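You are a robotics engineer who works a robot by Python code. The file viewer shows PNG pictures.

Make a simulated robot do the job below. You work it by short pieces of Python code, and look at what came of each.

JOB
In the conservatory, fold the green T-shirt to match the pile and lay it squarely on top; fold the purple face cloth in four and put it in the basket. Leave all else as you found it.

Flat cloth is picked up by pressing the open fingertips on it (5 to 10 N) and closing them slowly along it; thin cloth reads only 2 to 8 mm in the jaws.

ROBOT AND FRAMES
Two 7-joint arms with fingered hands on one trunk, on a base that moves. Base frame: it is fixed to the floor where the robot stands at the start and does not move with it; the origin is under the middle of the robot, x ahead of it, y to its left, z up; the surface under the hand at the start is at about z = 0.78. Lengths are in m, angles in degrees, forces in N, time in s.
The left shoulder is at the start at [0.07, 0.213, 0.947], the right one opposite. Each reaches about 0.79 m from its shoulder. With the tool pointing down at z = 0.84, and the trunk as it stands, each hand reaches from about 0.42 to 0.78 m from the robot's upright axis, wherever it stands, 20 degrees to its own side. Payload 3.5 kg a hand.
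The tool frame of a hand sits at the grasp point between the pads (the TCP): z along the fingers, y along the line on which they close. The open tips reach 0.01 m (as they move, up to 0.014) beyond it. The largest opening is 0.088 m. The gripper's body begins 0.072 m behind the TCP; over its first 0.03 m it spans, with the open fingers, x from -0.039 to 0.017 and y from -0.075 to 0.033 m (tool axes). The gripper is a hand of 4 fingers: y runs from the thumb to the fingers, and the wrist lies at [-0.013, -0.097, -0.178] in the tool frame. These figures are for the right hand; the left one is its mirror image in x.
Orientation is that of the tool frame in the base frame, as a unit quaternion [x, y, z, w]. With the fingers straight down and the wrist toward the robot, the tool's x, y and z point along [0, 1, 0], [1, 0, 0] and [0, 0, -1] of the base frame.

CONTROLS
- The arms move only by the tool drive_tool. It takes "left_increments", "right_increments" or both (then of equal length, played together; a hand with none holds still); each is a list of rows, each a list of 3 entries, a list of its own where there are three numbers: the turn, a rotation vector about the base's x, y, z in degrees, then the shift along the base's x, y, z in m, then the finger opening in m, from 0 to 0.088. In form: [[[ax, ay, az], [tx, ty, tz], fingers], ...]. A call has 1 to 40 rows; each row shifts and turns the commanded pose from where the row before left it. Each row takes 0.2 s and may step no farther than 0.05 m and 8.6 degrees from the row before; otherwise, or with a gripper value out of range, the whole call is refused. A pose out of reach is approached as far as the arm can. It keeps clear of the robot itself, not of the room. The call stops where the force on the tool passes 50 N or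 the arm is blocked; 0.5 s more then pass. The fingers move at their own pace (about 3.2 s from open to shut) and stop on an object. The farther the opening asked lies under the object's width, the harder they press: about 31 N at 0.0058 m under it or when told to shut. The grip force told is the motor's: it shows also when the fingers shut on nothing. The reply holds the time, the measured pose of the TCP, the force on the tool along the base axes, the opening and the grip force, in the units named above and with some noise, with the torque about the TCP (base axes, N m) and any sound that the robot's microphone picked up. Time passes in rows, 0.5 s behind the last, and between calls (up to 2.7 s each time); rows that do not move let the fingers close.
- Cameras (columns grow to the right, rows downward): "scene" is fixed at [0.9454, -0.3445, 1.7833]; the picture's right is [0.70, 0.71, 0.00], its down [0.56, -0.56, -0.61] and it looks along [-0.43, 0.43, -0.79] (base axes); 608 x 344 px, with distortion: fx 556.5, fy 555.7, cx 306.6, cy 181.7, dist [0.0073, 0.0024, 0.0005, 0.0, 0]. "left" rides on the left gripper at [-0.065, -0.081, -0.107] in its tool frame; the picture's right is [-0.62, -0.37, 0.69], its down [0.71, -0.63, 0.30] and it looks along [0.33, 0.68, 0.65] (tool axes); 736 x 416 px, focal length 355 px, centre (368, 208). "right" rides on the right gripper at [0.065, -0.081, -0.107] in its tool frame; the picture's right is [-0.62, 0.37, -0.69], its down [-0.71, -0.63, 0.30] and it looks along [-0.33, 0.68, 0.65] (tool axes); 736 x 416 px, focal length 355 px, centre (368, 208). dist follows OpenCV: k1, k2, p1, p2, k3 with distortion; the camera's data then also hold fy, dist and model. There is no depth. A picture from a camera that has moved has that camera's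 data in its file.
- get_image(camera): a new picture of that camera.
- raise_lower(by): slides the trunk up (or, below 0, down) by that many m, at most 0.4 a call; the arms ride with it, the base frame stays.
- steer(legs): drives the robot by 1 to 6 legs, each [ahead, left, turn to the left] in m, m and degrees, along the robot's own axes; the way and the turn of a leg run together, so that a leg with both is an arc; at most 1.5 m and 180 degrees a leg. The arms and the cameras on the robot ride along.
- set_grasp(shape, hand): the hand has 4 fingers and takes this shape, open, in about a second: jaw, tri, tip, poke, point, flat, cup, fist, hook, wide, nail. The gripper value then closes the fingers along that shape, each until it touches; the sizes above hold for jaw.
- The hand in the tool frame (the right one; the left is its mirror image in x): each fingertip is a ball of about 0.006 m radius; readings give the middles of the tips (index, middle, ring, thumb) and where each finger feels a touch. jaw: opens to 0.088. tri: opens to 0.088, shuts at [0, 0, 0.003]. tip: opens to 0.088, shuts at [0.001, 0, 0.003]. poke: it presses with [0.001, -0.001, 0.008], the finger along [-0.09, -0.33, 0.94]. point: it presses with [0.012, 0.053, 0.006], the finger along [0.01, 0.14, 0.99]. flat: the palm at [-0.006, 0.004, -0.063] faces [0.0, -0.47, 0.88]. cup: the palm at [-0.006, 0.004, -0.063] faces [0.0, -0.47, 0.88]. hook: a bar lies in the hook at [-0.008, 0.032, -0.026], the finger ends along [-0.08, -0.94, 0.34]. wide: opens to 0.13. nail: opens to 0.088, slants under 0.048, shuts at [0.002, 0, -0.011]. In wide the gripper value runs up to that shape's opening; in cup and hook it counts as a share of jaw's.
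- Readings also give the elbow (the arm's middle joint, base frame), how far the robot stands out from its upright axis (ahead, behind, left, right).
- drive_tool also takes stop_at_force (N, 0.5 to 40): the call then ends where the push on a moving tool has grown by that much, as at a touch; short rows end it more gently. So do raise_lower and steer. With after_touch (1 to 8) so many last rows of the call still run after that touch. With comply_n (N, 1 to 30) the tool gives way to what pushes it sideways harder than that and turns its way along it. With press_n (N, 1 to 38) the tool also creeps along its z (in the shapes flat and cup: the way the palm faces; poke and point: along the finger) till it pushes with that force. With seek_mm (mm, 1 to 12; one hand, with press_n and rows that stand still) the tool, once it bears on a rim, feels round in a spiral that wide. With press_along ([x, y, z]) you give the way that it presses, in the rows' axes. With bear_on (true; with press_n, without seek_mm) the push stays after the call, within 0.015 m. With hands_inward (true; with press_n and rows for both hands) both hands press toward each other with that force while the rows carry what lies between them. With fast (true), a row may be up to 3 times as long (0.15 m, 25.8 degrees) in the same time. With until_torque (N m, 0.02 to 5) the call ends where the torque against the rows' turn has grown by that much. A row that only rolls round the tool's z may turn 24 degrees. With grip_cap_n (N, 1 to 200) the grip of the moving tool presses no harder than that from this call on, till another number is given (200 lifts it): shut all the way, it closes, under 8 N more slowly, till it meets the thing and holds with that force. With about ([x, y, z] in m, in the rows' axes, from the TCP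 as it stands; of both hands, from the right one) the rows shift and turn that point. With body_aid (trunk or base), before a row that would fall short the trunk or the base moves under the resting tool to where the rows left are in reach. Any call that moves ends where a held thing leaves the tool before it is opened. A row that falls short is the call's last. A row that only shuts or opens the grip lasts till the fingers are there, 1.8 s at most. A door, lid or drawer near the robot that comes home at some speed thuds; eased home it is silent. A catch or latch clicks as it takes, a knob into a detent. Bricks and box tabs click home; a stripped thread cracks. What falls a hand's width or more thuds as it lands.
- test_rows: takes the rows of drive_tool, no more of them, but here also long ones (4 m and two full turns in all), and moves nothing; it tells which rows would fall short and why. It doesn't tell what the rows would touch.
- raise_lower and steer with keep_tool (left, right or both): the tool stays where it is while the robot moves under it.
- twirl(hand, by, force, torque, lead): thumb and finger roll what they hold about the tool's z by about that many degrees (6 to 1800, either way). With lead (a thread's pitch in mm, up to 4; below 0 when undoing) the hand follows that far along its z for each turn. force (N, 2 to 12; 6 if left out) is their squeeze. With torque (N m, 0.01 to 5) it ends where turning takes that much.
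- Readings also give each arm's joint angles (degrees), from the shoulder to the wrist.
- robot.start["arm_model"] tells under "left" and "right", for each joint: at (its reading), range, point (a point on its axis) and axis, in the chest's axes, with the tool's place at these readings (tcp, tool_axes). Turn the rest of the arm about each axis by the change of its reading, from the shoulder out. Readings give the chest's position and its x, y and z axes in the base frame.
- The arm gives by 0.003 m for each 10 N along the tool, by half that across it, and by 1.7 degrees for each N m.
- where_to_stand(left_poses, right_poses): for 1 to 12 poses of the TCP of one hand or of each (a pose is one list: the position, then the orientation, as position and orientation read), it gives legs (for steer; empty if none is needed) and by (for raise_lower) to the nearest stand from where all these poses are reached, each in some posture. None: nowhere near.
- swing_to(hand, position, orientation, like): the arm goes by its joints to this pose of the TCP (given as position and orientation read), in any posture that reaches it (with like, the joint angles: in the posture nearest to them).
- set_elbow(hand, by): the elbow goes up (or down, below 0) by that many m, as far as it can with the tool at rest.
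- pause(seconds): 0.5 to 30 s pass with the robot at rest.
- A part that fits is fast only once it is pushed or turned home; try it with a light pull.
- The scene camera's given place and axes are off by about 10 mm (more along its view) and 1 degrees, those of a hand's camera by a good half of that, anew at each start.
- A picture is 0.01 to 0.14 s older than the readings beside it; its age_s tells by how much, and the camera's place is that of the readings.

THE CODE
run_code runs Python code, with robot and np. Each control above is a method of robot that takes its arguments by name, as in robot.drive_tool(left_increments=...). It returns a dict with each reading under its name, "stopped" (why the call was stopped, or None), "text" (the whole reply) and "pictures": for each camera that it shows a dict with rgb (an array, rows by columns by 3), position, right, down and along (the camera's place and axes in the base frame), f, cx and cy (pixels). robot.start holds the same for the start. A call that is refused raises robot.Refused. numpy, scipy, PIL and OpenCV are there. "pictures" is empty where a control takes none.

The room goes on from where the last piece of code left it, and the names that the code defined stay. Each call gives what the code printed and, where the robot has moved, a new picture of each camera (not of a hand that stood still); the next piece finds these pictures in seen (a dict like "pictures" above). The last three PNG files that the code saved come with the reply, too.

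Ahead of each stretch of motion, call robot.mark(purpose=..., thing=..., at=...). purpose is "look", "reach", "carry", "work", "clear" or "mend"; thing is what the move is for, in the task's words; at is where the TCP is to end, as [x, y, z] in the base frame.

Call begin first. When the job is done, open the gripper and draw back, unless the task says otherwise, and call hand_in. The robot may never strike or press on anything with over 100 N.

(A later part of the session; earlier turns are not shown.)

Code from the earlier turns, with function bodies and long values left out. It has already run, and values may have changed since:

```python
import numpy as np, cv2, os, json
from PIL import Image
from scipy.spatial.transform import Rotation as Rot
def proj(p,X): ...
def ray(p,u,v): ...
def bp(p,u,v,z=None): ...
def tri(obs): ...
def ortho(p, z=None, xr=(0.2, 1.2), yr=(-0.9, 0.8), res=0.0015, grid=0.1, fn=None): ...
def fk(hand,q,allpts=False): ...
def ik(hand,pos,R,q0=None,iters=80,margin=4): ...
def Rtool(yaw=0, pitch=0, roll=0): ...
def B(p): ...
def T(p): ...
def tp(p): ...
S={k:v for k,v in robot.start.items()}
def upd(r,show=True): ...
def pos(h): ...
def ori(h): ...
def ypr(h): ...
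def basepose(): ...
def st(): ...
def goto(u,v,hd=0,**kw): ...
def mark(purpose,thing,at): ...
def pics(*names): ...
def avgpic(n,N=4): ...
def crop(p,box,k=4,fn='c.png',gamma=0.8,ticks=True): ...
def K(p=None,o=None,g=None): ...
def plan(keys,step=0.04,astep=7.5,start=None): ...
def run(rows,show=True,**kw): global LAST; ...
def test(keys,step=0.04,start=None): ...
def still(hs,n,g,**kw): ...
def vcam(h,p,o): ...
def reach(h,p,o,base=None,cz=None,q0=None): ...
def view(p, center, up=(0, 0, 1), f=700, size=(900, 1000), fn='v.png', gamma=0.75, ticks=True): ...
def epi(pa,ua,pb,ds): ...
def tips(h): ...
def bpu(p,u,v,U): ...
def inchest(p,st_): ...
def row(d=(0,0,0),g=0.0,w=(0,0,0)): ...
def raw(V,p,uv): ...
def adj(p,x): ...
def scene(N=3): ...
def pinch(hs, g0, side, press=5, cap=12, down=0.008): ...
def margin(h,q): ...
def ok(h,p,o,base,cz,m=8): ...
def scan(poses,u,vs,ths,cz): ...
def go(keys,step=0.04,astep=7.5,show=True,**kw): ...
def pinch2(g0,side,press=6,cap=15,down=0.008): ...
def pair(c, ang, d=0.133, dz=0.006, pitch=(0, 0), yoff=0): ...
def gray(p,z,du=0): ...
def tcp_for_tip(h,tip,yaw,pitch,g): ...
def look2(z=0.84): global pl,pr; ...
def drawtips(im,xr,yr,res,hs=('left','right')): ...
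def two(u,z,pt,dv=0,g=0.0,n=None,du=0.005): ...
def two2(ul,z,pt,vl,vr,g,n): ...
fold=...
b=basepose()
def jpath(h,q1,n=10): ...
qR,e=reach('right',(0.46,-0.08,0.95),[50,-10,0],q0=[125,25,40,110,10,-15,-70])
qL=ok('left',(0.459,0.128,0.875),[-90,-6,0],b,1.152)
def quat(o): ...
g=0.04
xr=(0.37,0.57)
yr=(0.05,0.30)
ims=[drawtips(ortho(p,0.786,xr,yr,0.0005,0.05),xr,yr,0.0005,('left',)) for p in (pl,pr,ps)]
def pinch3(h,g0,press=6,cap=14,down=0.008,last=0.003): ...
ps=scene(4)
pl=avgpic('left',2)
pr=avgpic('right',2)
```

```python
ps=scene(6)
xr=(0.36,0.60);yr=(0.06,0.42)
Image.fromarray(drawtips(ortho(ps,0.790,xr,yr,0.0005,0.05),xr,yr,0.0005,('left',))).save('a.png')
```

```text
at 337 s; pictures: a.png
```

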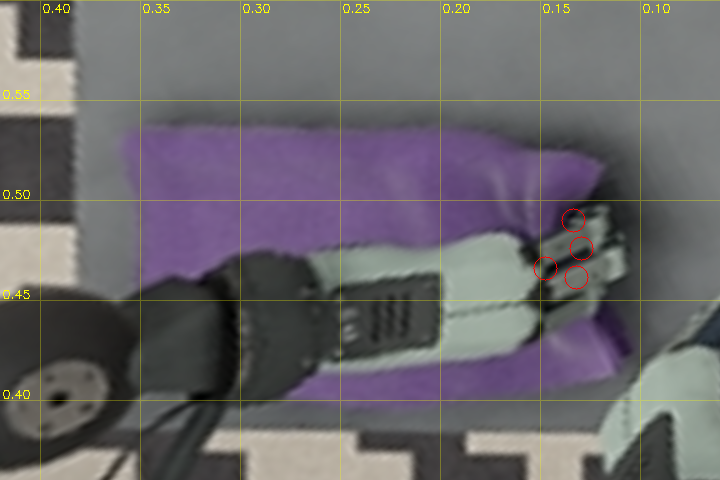

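```python
mark('work','purple face cloth',(0.466,0.322,0.806))
def L(v,z,pt,n,g=0.0,u=0.466,yaw=-90): return {'left':K((u,v,z),[yaw,pt,0],g),'n':n}
go([L(0.147,0.812,-3,3,yaw=-91),L(0.175,0.850,6,3),L(0.232,0.868,18,4),L(0.290,0.850,30,4),L(0.318,0.820,40,4)])
ps=scene(4); pl=avgpic('left',2); pr=avgpic('right',2)
crop(ps,(310,50,440,170),7,'b.png')
Image.fromarray(drawtips(ortho(ps,0.795,xr,(0.15,0.42),0.0004,0.05),xr,(0.15,0.42),0.0004,('left',))).save('a.png')
```

```text
t 341.1 stopped None base [-0.005  0.233 -0.7  ] chest z 1.1521
  left [0.4658 0.3202 0.8172] ypr [-89.9  40.1  -0.3] F [ 1.  -0.7 -0.3] gap 0.0083 grip 14.1 q [77, 43, 52, 78, -27, -49, -107]
  right [ 0.4601 -0.0793  0.9497] ypr [ 49.9 -10.1  -0.2] F [-0.   0.2  0. ] gap 0.0339 grip 0.0 q [147, 49, 13, 107, 24, -26, -86]
at 341 s; pictures: scene, left, b.png, a.png
```

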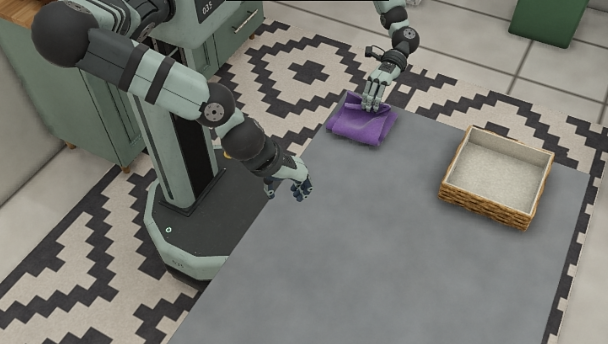

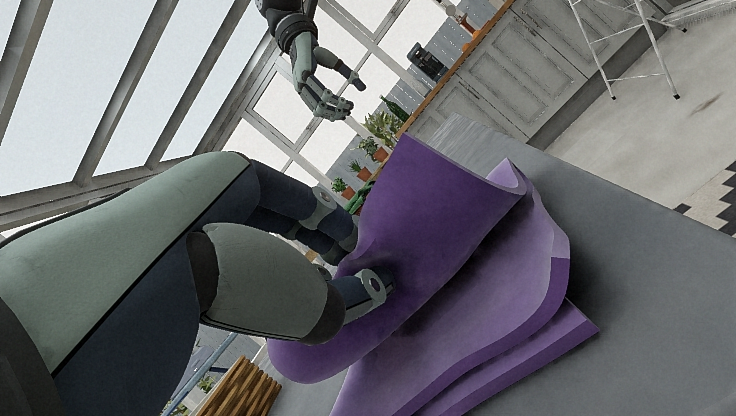

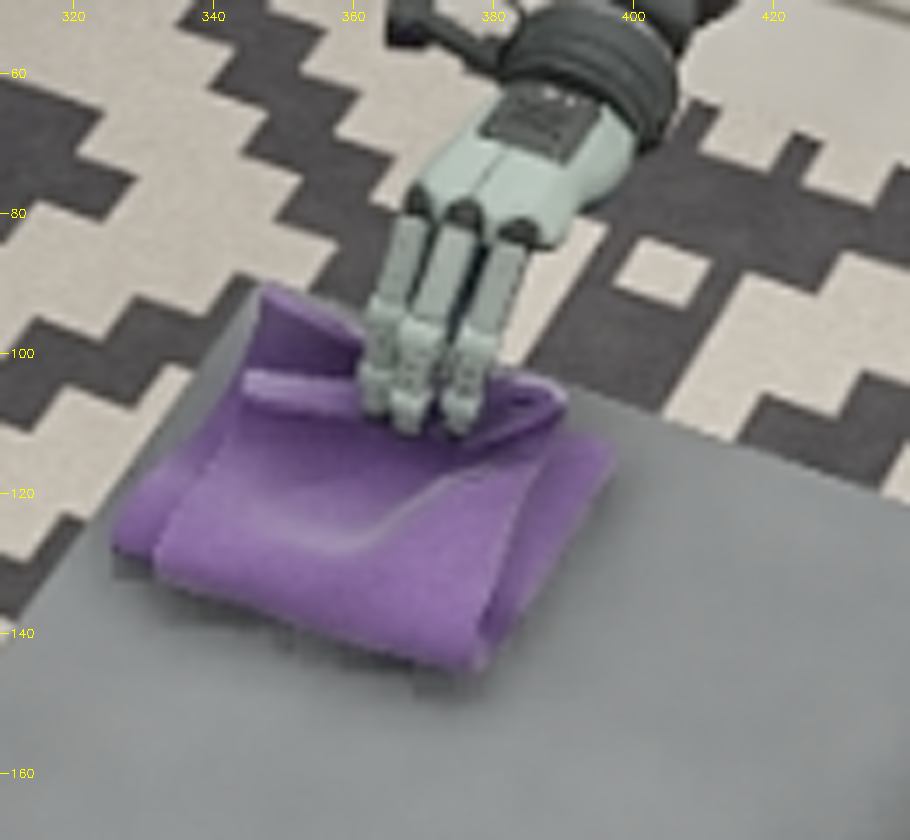

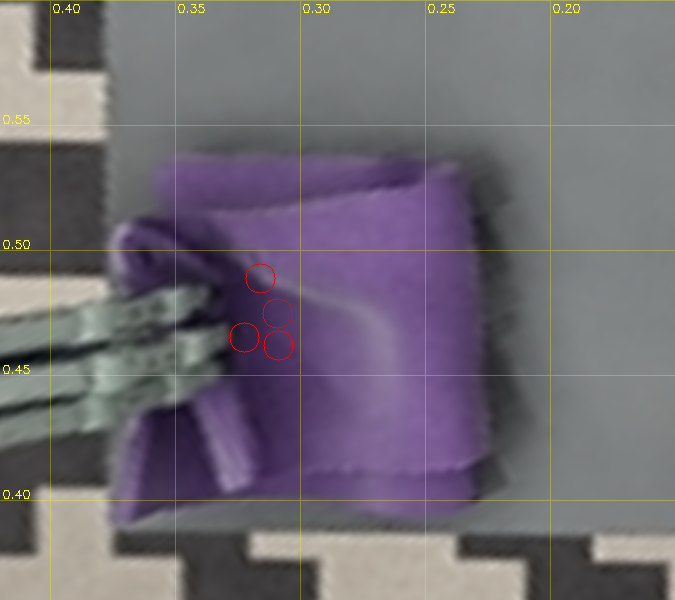

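```python
k1=[L(0.326,0.808,50,4,u=0.468)]
k2=[L(0.321,0.815,50,5,0.024,u=0.468),L(0.368,0.815,44,6,0.026,u=0.468),L(0.38,0.87,25,4,0.035,u=0.468)]
test(k1+k2)
go(k1)
mark('clear','purple face cloth',(0.468,0.38,0.87))
go(k2)
ps=scene(4); pl=avgpic('left',2)
crop(ps,(310,50,440,170),7,'b.png')
Image.fromarray(ortho(ps,0.795,xr,(0.15,0.42),0.0004,0.05)).save('a.png')
```

```text
19 rows: every row is in reach
left fingertips at the last pose, as now bent (base frame): [[0.333, 0.49, 0.871], [0.346, 0.493, 0.872], [0.357, 0.505, 0.872], [0.332, 0.505, 0.869]]
t 342.9 stopped None base [-0.005  0.233 -0.7  ] chest z 1.1521
  left [0.4681 0.3261 0.808 ] ypr [-90.   49.8  -0.4] F [ 1.1 -1.1  0. ] gap 0.0083 grip 13.6 q [62, 41, 65, 66, -36, -60, -102]
  right [ 0.4602 -0.0795  0.9497] ypr [ 49.9 -10.1  -0.2] F [-0.1  0.1  0.3] gap 0.0339 grip 0.0 q [147, 49, 13, 107, 24, -26, -86]
t 346.5 stopped None base [-0.005  0.233 -0.7  ] chest z 1.1507
  left [0.469  0.3801 0.8694] ypr [-90.1  25.3   0.3] F [ 0.8 -0.4 -0.2] gap 0.0342 grip 0.0 q [104, 49, 36, 92, -12, -45, -109]
  right [ 0.4604 -0.0793  0.9497] ypr [ 49.9 -10.1  -0.2] F [-0.2  0.2  0.2] gap 0.0339 grip 0.1 q [148, 48, 13, 107, 24, -26, -86]
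at 346 s; pictures: scene, left, b.png, a.png
```

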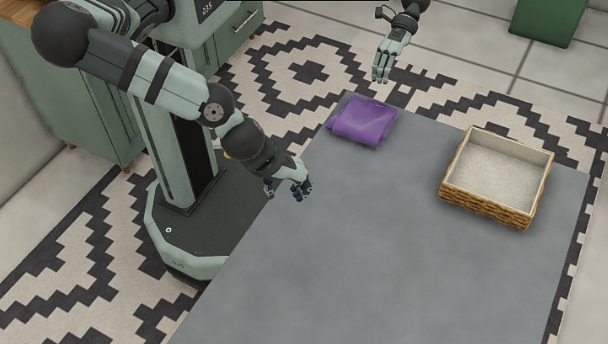

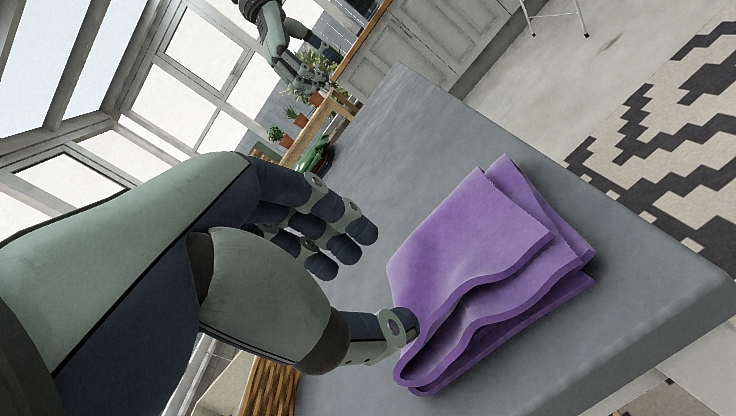

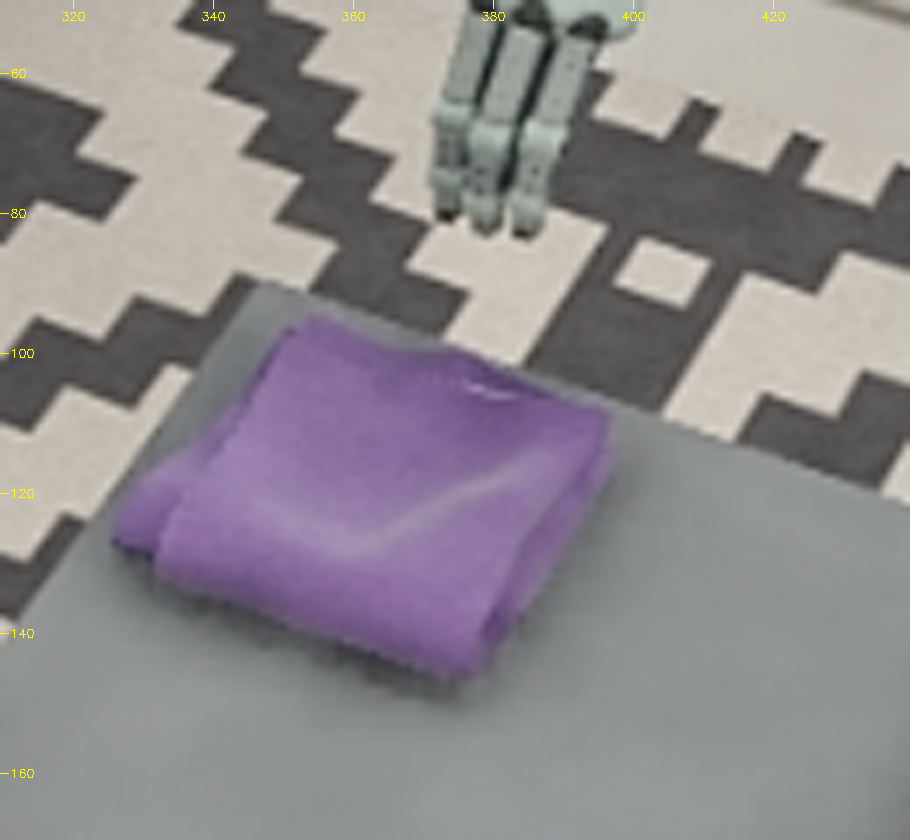

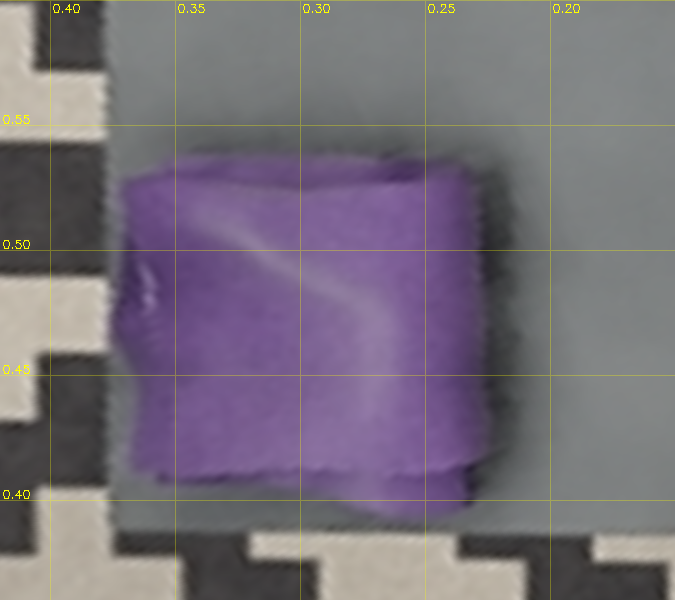

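```python
PA=[('left',(0.80,0.31,0.93),[-90,-25,0]),('left',(0.80,0.27,0.86),[-90,-20,0]),('left',(0.80,0.23,0.80),[-90,-10,0]),
    ('left',(0.76,0.268,0.93),[0,-25,0]),('left',(0.81,0.268,0.86),[0,-20,0]),('left',(0.845,0.268,0.80),[0,-10,0]),
    ('left',(0.466,0.243,0.795),[-90,-15,0]),('left',(0.466,0.26,0.93),[-90,-20,0])]
for u in (0.10,0.15,0.19,0.23):
    print(u); scan(PA,u,[0.05,0.12,0.18,0.235],[-10,0],1.152)
print(S['stands out'])
crop(pl,(360,130,620,410),3,'c.png')
```

```text
0.1
  th -10 +0.05:---++-++ +0.12:---++-++ +0.18:---++-++ +0.23:---+--++
  th 0 +0.05:---+--++ +0.12:---+--++ +0.18:---+--++ +0.23:------++
0.15
  th -10 +0.05:+++++++- +0.12:+++++++- +0.18:+++++++- +0.23:++-+++++
  th 0 +0.05:---++++- +0.12:---++++- +0.18:---+++++ +0.23:---+--++
0.19
  th -10 +0.05:++++++-- +0.12:++++++-- +0.18:++++++-- +0.23:+++++++-
  th 0 +0.05:+++++++- +0.12:+++++++- +0.18:+++++++- +0.23:++-+++++
0.23
  th -10 +0.05:++++++-- +0.12:++++++-- +0.18:++++++-- +0.23:++++++--
  th 0 +0.05:++++++-- +0.12:++++++-- +0.18:++++++-- +0.23:+++++++-
[0.53, 0.26, 0.5, 0.51]
at 346 s; pictures: c.png
```

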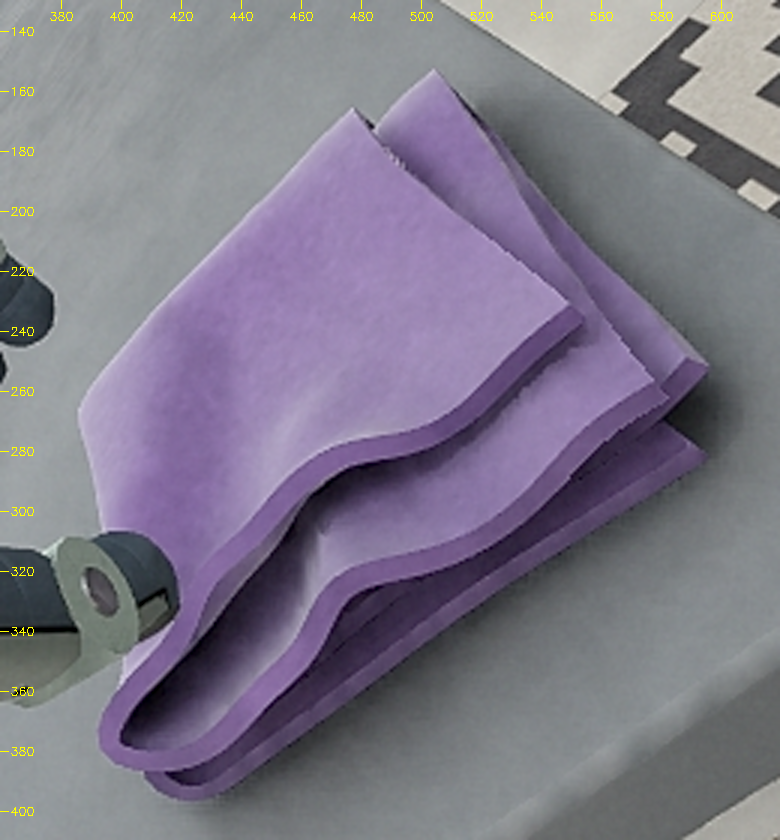

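```python
print('corners',bp(pl,553,237,0.803),bp(pl,580,263,0.795),bp(pl,594,252,0.791),bp(pl,594,282,0.782))
g=0.046
mark('reach','purple face cloth',(0.464,0.242,0.80))
go([{'left':K((0.466,0.29,0.885),[-90,0,0],g)},{'left':K((0.464,0.245,0.86),[-90,-13,0],g),'n':3},{'left':K((0.464,0.240,0.832),[-90,-15,0],g),'n':2}])
ps=scene(4); pl=avgpic('left',3); pr=avgpic('right',2)
xr=(0.37,0.57);yr=(0.15,0.40)
ims=[drawtips(ortho(p,0.795,xr,yr,0.0005,0.05),xr,yr,0.0005,('left',)) for p in (pl,ps)]
Image.fromarray(np.hstack(ims)).save('a.png'); print(tips('left'))
```

```text
corners [0.41435862 0.35633633 0.803     ] [0.41458652 0.37072968 0.795     ] [0.40721906 0.36716804 0.791     ] [0.41716568 0.3718003  0.782     ]
t 349.3 stopped None base [-0.005  0.233 -0.7  ] chest z 1.1514
  left [0.4641 0.2396 0.8326] ypr [-90.1 -15.   -0. ] F [-0.7  0.2 -0.2] gap 0.0444 grip 0.1 q [112, 6, 39, 91, 17, -21, -86]
  right [ 0.4601 -0.0802  0.9497] ypr [ 49.9 -10.   -0.1] F [-0.   0.2  0.2] gap 0.0339 grip 0.1 q [148, 48, 13, 107, 24, -26, -86]
[[0.45852685 0.21353742 0.8228249 ]
 [0.47292259 0.2116123  0.82178735]
 [0.48612508 0.21170684 0.82481147]
 [0.46333907 0.26846095 0.83920133]]
at 349 s; pictures: scene, left, a.png
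```

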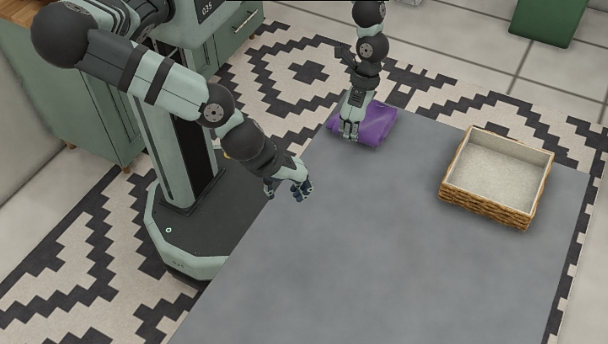

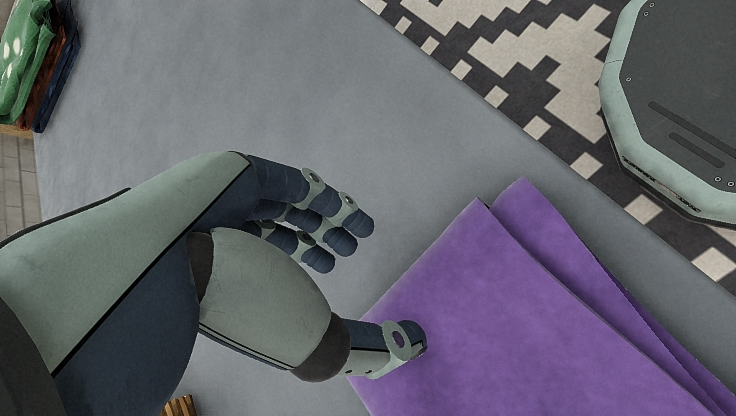

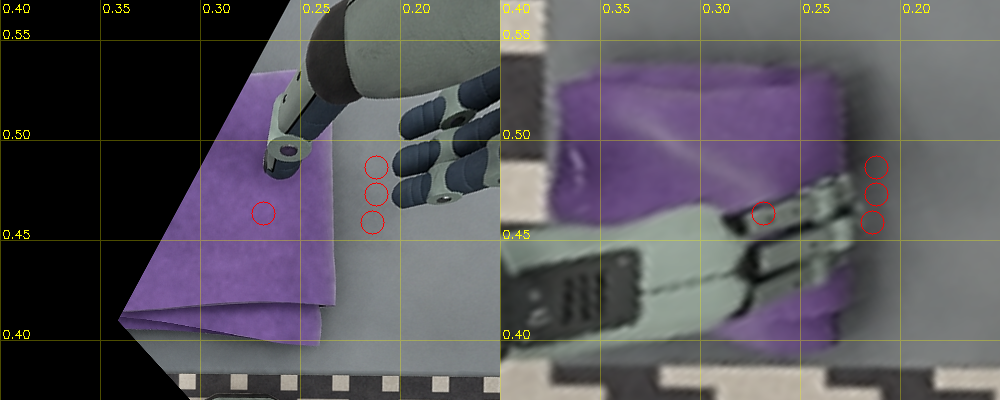

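```python
go([{'left':K((0.465,0.247,0.807),[-90,-15,0],g),'n':3}],show=False)
pinch3('left',g,press=6,cap=14,last=0.001)
ps=scene(4); pl=avgpic('left',2)
crop(ps,(310,50,440,170),7,'b.png')
```

```text
t 353.9 stopped None base [-0.005  0.233 -0.7  ] chest z 1.1514
  left [0.4647 0.2666 0.7912] ypr [-90.2 -15.    0.1] F [-0.2 -2.1  5.6] gap 0.0169 grip 14.1 q [107, 7, 34, 90, 13, -18, -90]
  right [ 0.4598 -0.0806  0.9501] ypr [ 49.9 -10.   -0.1] F [-0.2  0.5  0.1] gap 0.0339 grip 0.0 q [148, 48, 13, 107, 24, -26, -86]
[[-0.0043, 0.0152, 0.0025], [0.0093, 0.0147, 0.0026], [0.0241, 0.0114, 0.0011], [-0.0009, -0.0092, 0.0016]]
at 354 s; pictures: scene, left, b.png
```

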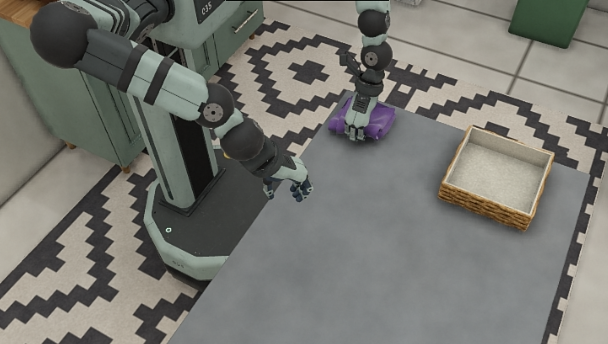

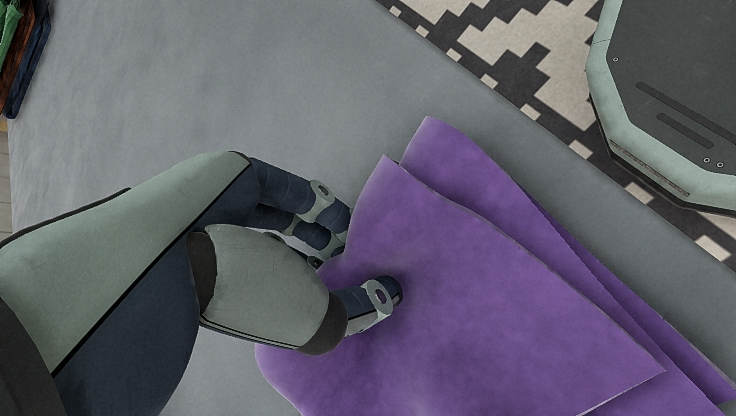

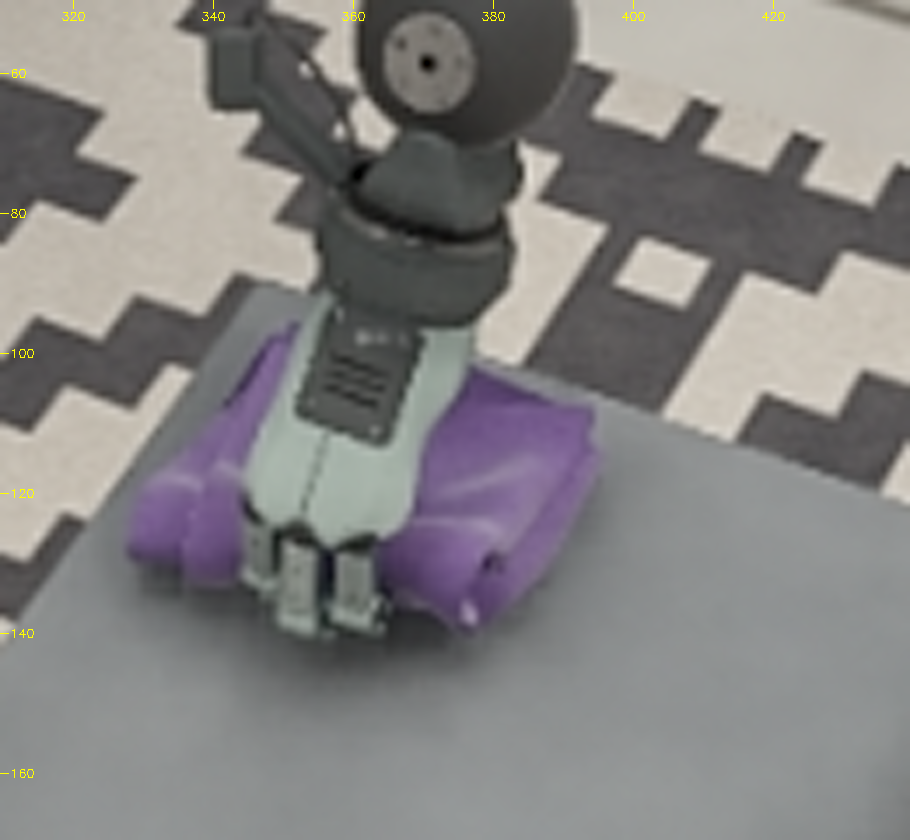

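```python
mark('carry','purple face cloth',(0.53,0.29,0.95))
go([{'left':K((0.466,0.270,0.815),[-90,-15,0],0.0),'n':3},{'left':K((0.48,0.285,0.88),[-90,-20,0],0.0),'n':4},{'left':K((0.53,0.29,0.95),[-90,-22,0],0.0),'n':4}])
ps=scene(4); pl=avgpic('left',2); pr=avgpic('right',2)
crop(ps,(330,20,460,150),7,'b.png')
```

```text
t 356.7 stopped None base [-0.005  0.233 -0.7  ] chest z 1.1513
  left [0.5298 0.2919 0.9477] ypr [-89.8 -22.2   0. ] F [-0.6 -0.  -0.3] gap 0.0148 grip 14.7 q [125, 4, 33, 79, 21, -45, -88]
  right [ 0.4601 -0.0802  0.9502] ypr [ 49.9 -10.   -0.1] F [-0.2  0.6  0.1] gap 0.0339 grip 0.1 q [148, 48, 13, 107, 24, -26, -86]
at 357 s; pictures: scene, left, b.png
```

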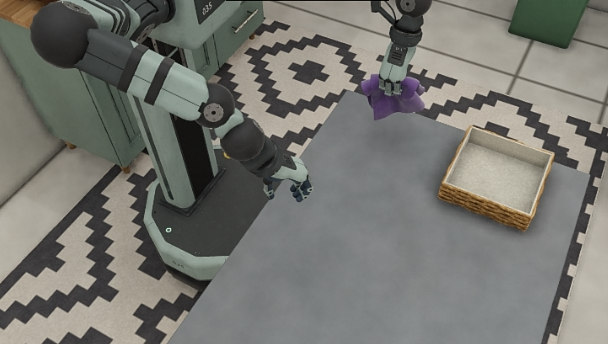

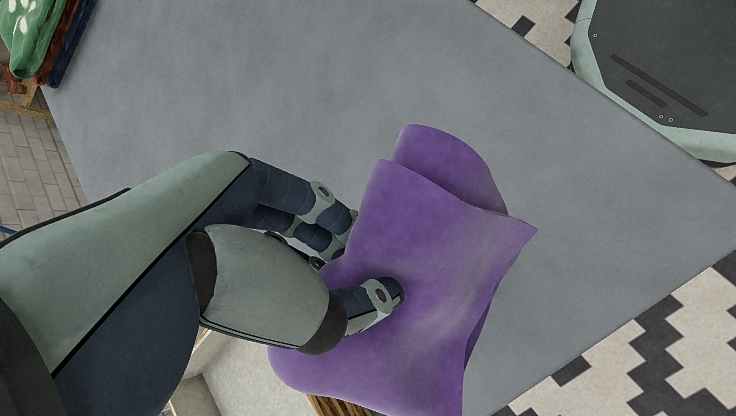

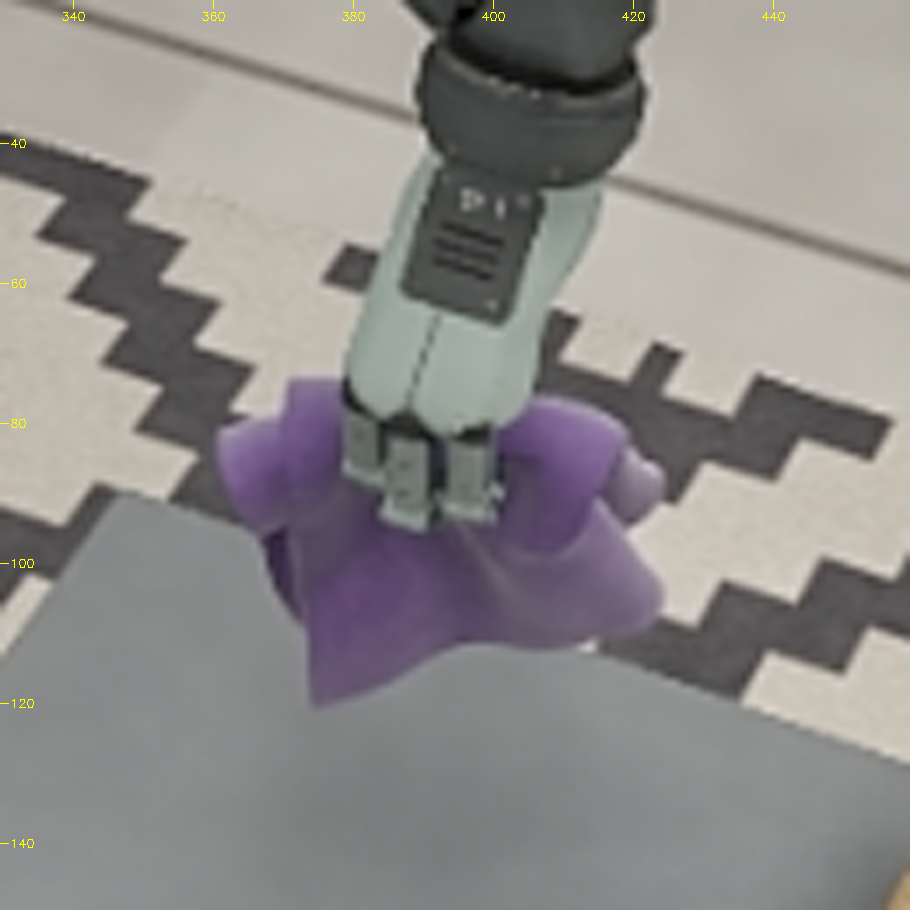

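```python
for z in (0.84,0.86,0.88,0.90): print(z,bp(ps,374.5,120,z),bp(ps,424,106,z),bp(ps,397,111,z))
mark('carry','purple face cloth',(0.73,0.24,0.95))
goto(0.195,0.19,-3)
ps=scene(4); pl=avgpic('left',2); pr=avgpic('right',2)
crop(ps,(420,70,570,240),6,'b.png')
```

```text
0.84 [0.50738984 0.26777776 0.84      ] [0.59375715 0.365351   0.84      ] [0.54290722 0.31971639 0.84      ]
0.86 [0.51329364 0.24936643 0.86      ] [0.59784432 0.34488735 0.86      ] [0.54806396 0.3002126  0.86      ]
0.88 [0.51919743 0.2309551  0.88      ] [0.6019315 0.3244237 0.88     ] [0.55322069 0.28070882 0.88      ]
0.9 [0.52510122 0.21254376 0.9       ] [0.60601868 0.30396006 0.9       ] [0.55837742 0.26120503 0.9       ]
t 363.3 stopped stopped in leg 1: the robot was blocked (the scanner: something stands in the base's way); the commanded pose is now the measured one base [ 0.163  0.194 -2.5  ] chest z 1.1515
  left [0.6994 0.2381 0.9482] ypr [-91.6 -22.2   0.1] F [-0.7  0.4 -0.5] gap 0.0148 grip 13.7 q [125, 4, 33, 79, 21, -45, -88]
  right [ 0.617  -0.1315  0.95  ] ypr [ 47.9 -10.   -0.1] F [-0.3  0.5  0.2] gap 0.0339 grip 0.1 q [148, 48, 13, 107, 24, -26, -86]
at 363 s; pictures: scene, right, left, b.png
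```

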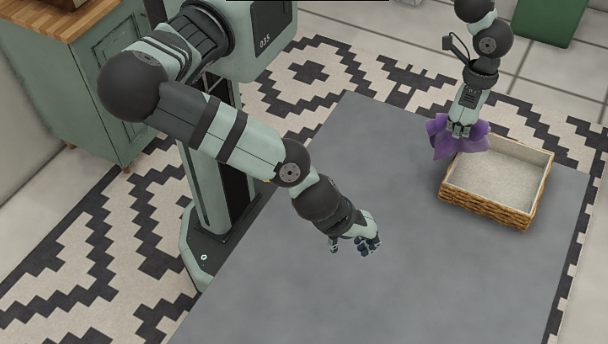

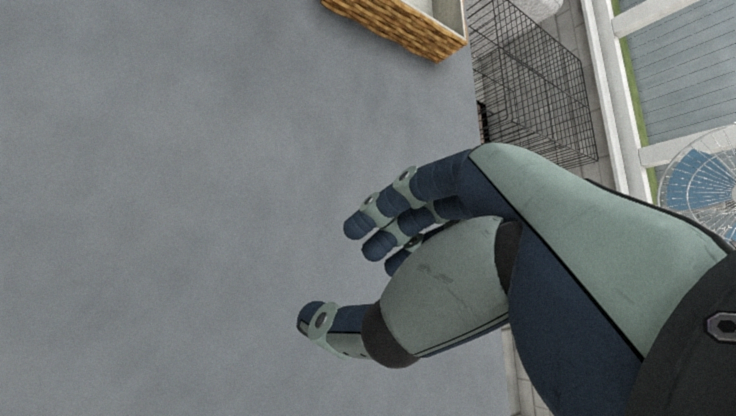

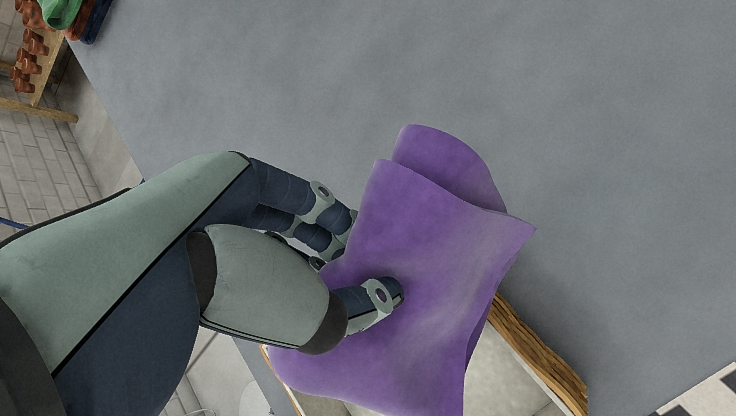

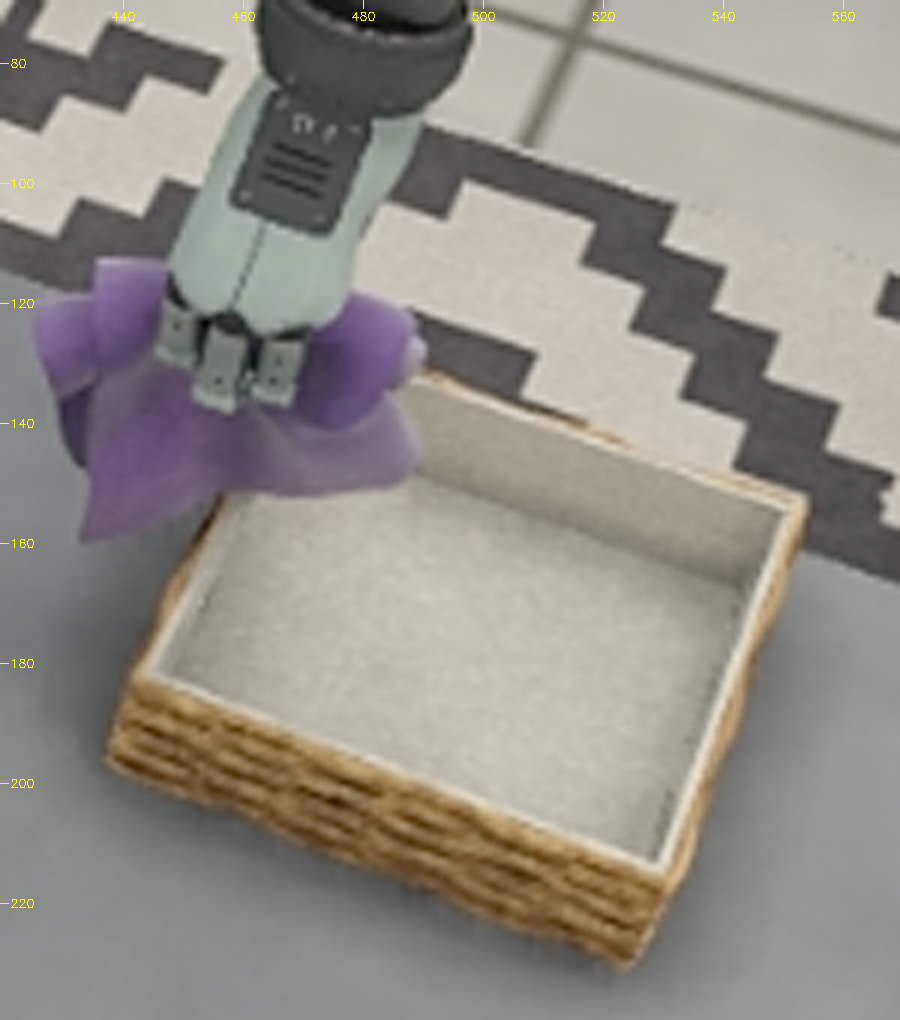

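```python
P1_=np.array([0.5298,0.2919,0.9477]);P2_=pos('left')
Rz=Rot.from_euler('z',-1.8,degrees=True)
for nm,a,c in [('near',(374.5,120),(433,159.5)),('far',(424,106),(489,147)),('mid',(397,111),(458,151))]:
    best=min(((np.linalg.norm(Rz.apply(bp(ps,*a,z)-P1_)-(bp(ps,*c,z)-P2_)),z) for z in np.arange(0.82,0.96,0.002)))
    print(nm,best,bp(ps,*c,best[1])-P2_)
def Lb(v,z,pt,n,g=0.0,u=0.803,yaw=-90): return {'left':K((u,v,z),[yaw,pt,0],g),'n':n}
lay=[Lb(0.33,0.945,-25,5),Lb(0.335,0.885,-25,4),Lb(0.30,0.865,-25,3),Lb(0.265,0.835,-20,3),Lb(0.243,0.803,-13,3)]
test(lay)
b=basepose()
for cz in (1.15,1.10,1.05):
    print(cz,[ok('left',k['left']['p'],k['left']['o'],b,cz) is not None for k in lay])
```

```text
near (np.float64(0.0037995877907110475), np.float64(0.82)) [-0.03184603 -0.00312982 -0.1282    ]
far (np.float64(0.0027443703016082057), np.float64(0.854)) [ 0.06981819  0.05942727 -0.0942    ]
mid (np.float64(0.000783851689353054), np.float64(0.822)) [ 0.01017169  0.04561386 -0.1262    ]
18 rows: left hand would fall short: row 16, 18 (row 16: the arm is stretched; short by 0.013 m and 2.0 degrees; the last pose is in reach with the trunk moved by -0.05 m; with body_aid the robot looks for a place from which the rows are in reach)
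left fingertips at the last pose, as now bent (base frame): [[0.692, 0.459, 0.797], [0.705, 0.463, 0.797], [0.718, 0.47, 0.801], [0.689, 0.48, 0.804]]
1.15 [True, True, True, False, False]
1.1 [True, True, True, True, True]
1.05 [True, True, True, True, True]
at 363 s; pictures: scene
```

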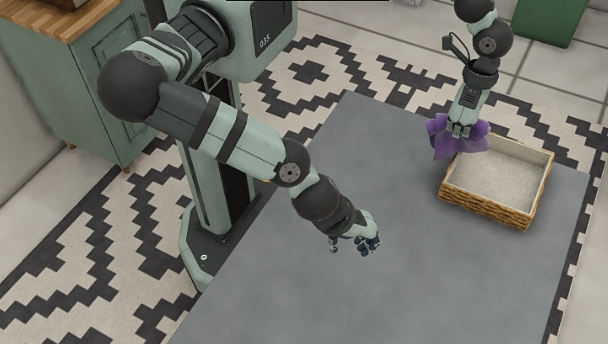

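```python
mark('carry','purple face cloth',(0.802,0.242,0.808))
go([{'left':K((0.76,0.27,0.958),[-90,-28,0],0.0),'n':3},Lb(0.318,0.948,-38,4,u=0.798)])
upd(robot.raise_lower(by=-0.055))
ps=scene(4); pl=avgpic('left',2)
crop(ps,(420,70,570,240),6,'b.png')
lay=[Lb(0.318,0.882,-38,2,u=0.798),Lb(0.278,0.866,-35,4,u=0.80),Lb(0.250,0.838,-23,4,u=0.802),Lb(0.242,0.810,-13,4,u=0.802)]
test(lay)
```

```text
t 365.9 stopped None base [ 0.163  0.194 -2.5  ] chest z 1.1515
  left [0.7972 0.3182 0.9474] ypr [-90.1 -37.9  -0. ] F [-1.6  0.3 -0.6] gap 0.0127 grip 13.9 q [108, -10, 8, 35, 18, -71, -93]
  right [ 0.617  -0.1315  0.95  ] ypr [ 47.9 -10.   -0.1] F [-0.1  0.3  0.1] gap 0.0339 grip 0.1 q [148, 49, 13, 107, 24, -26, -86]
t 367.2 stopped None base [ 0.163  0.194 -2.5  ] chest z 1.0974
  left [0.7975 0.318  0.8934] ypr [-90.  -37.9   0.1] F [-1.6 -0.3 -0.4] gap 0.0127 grip 14.0 q [107, -10, 8, 34, 20, -72, -94]
  right [ 0.6162 -0.1312  0.8953] ypr [ 48.  -10.   -0.1] F [-0.2  0.8 -0.1] gap 0.0339 grip 0.0 q [148, 49, 13, 107, 24, -26, -86]
14 rows: every row is in reach
left fingertips at the last pose, as now bent (base frame): [[0.691, 0.459, 0.804], [0.705, 0.463, 0.804], [0.717, 0.47, 0.808], [0.689, 0.481, 0.81]]
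at 367 s; pictures: scene, right, left, b.png
```

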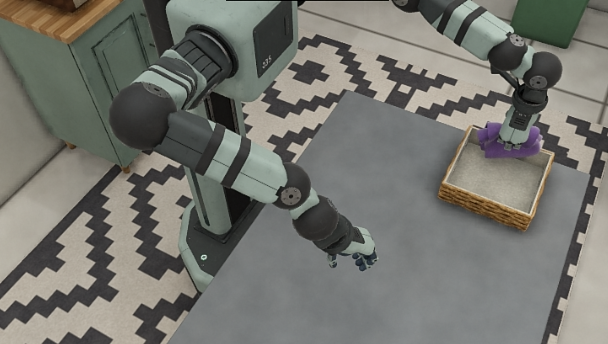

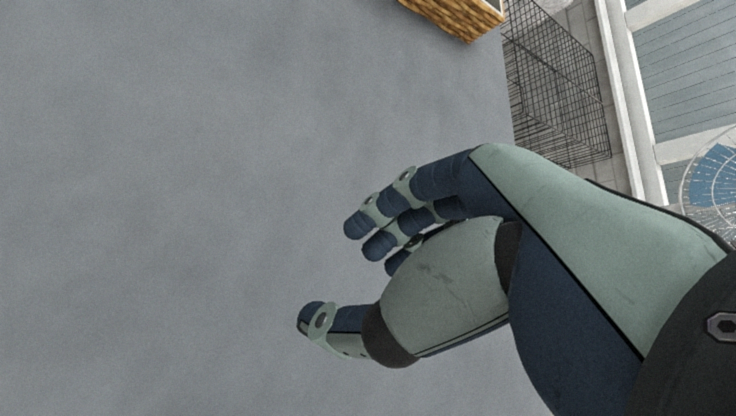

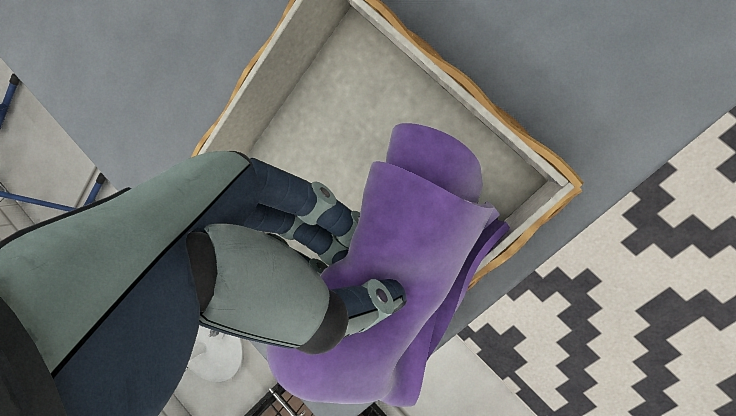

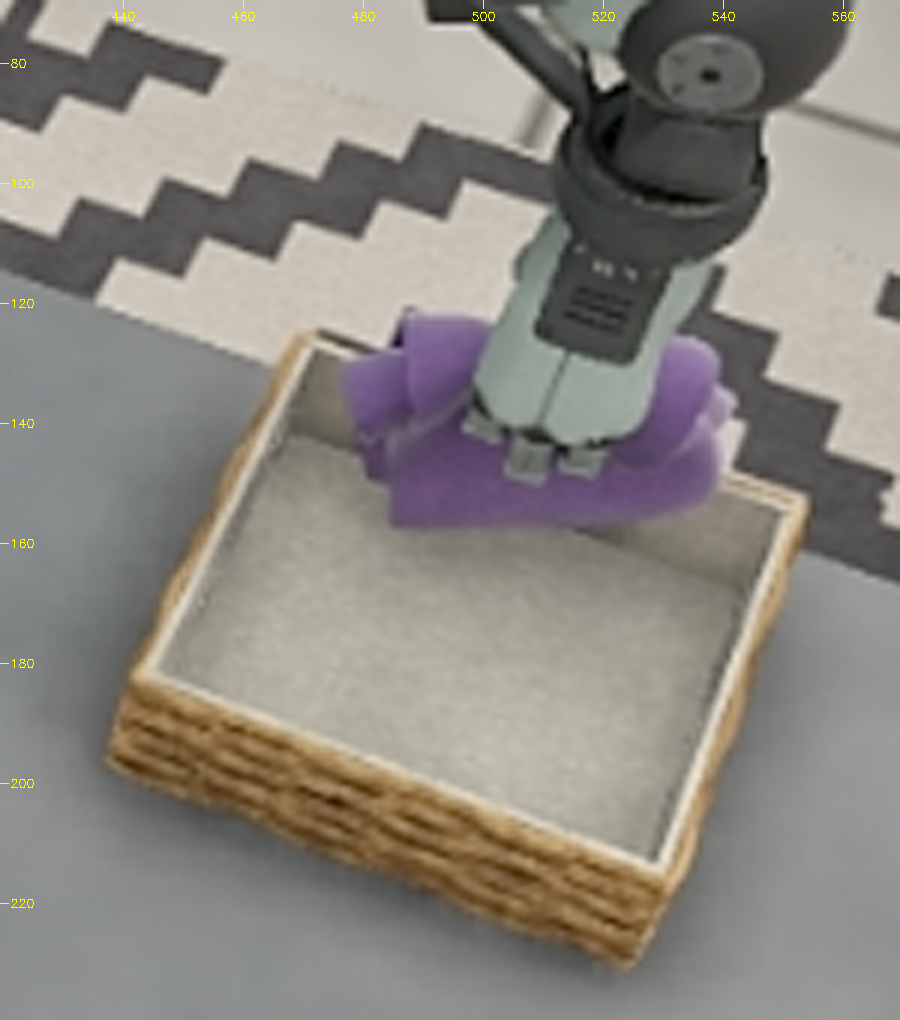

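```python
go([Lb(0.305,0.880,-38,2,u=0.799),Lb(0.270,0.866,-34,4,u=0.80),Lb(0.245,0.840,-22,4,u=0.802)])
ps=scene(4); pl=avgpic('left',2)
crop(ps,(420,70,570,240),6,'b.png')
```

```text
t 369.8 stopped None base [ 0.163  0.194 -2.5  ] chest z 1.0954
  left [0.8027 0.2451 0.8389] ypr [-90.2 -22.3  -0.2] F [-0.8 -0.3 -0.3] gap 0.0129 grip 13.8 q [96, -8, 18, 23, 6, -70, -84]
  right [ 0.6166 -0.1314  0.8948] ypr [ 47.9 -10.   -0.1] F [-0.2  0.2  0.3] gap 0.0339 grip 0.1 q [148, 48, 13, 107, 24, -26, -85]
at 370 s; pictures: scene, left, b.png
```

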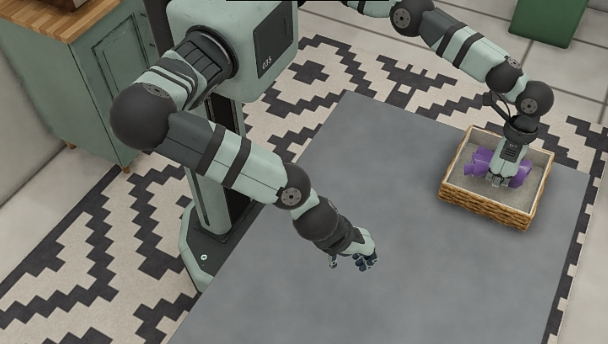

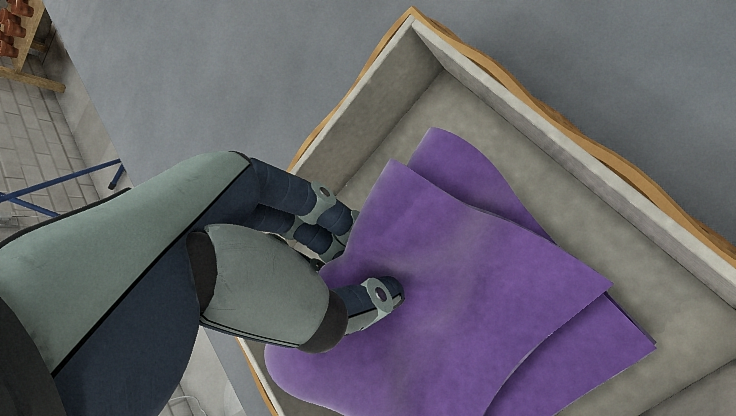

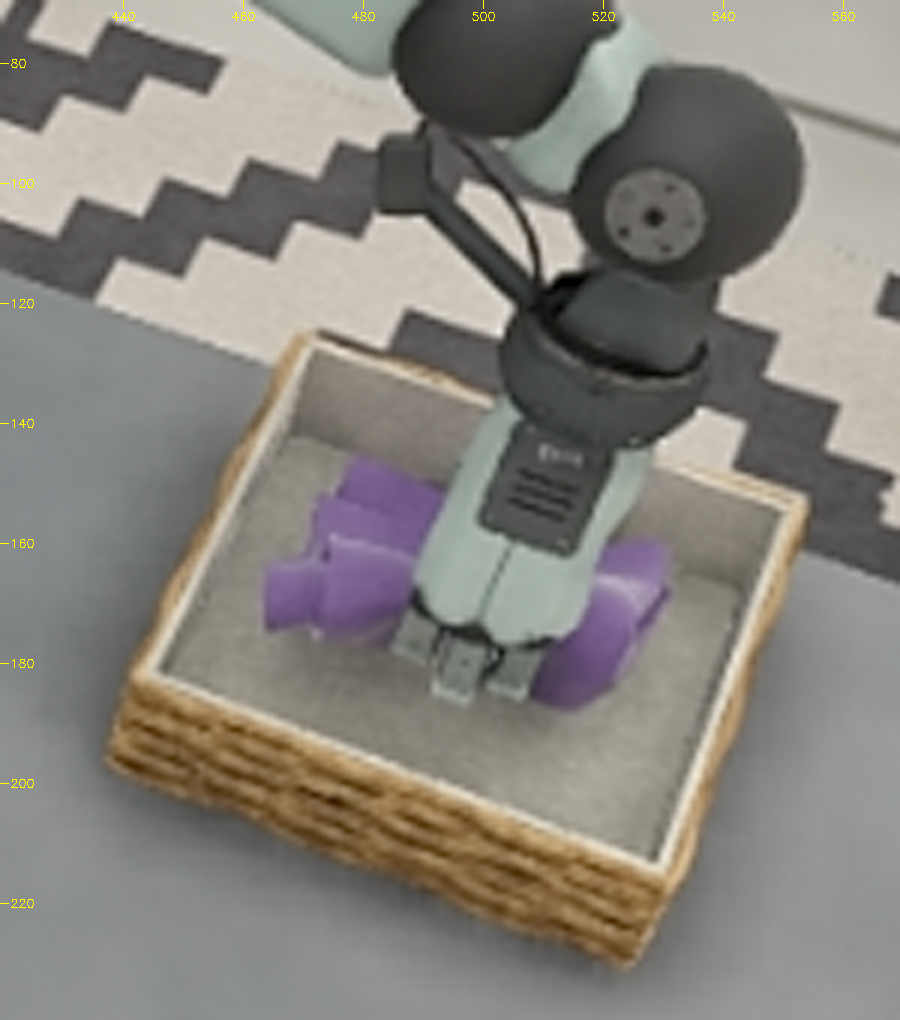

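```python
go([Lb(0.238,0.822,-15,2,u=0.802),Lb(0.236,0.806,-11,3,u=0.802)])
ps=scene(4); pl=avgpic('left',2)
crop(ps,(420,70,570,240),6,'b.png')
xr=(0.69,0.92);yr=(0.15,0.39)
Image.fromarray(drawtips(ortho(pl,0.80,xr,yr,0.0004,0.05),xr,yr,0.0004,('left',))).save('a.png')
```

```text
t 371.2 stopped None base [ 0.163  0.194 -2.5  ] chest z 1.0955
  left [0.8014 0.2367 0.8065] ypr [-89.8 -10.9   0.3] F [-0.4 -0.3  0.4] gap 0.0129 grip 14.1 q [94, -2, 27, 29, 2, -62, -86]
  right [ 0.6167 -0.1312  0.8948] ypr [ 47.9 -10.   -0.1] F [-0.3  0.3 -0.1] gap 0.0339 grip 0.1 q [148, 48, 13, 107, 24, -26, -85]
at 371 s; pictures: scene, left, b.png, a.png
```

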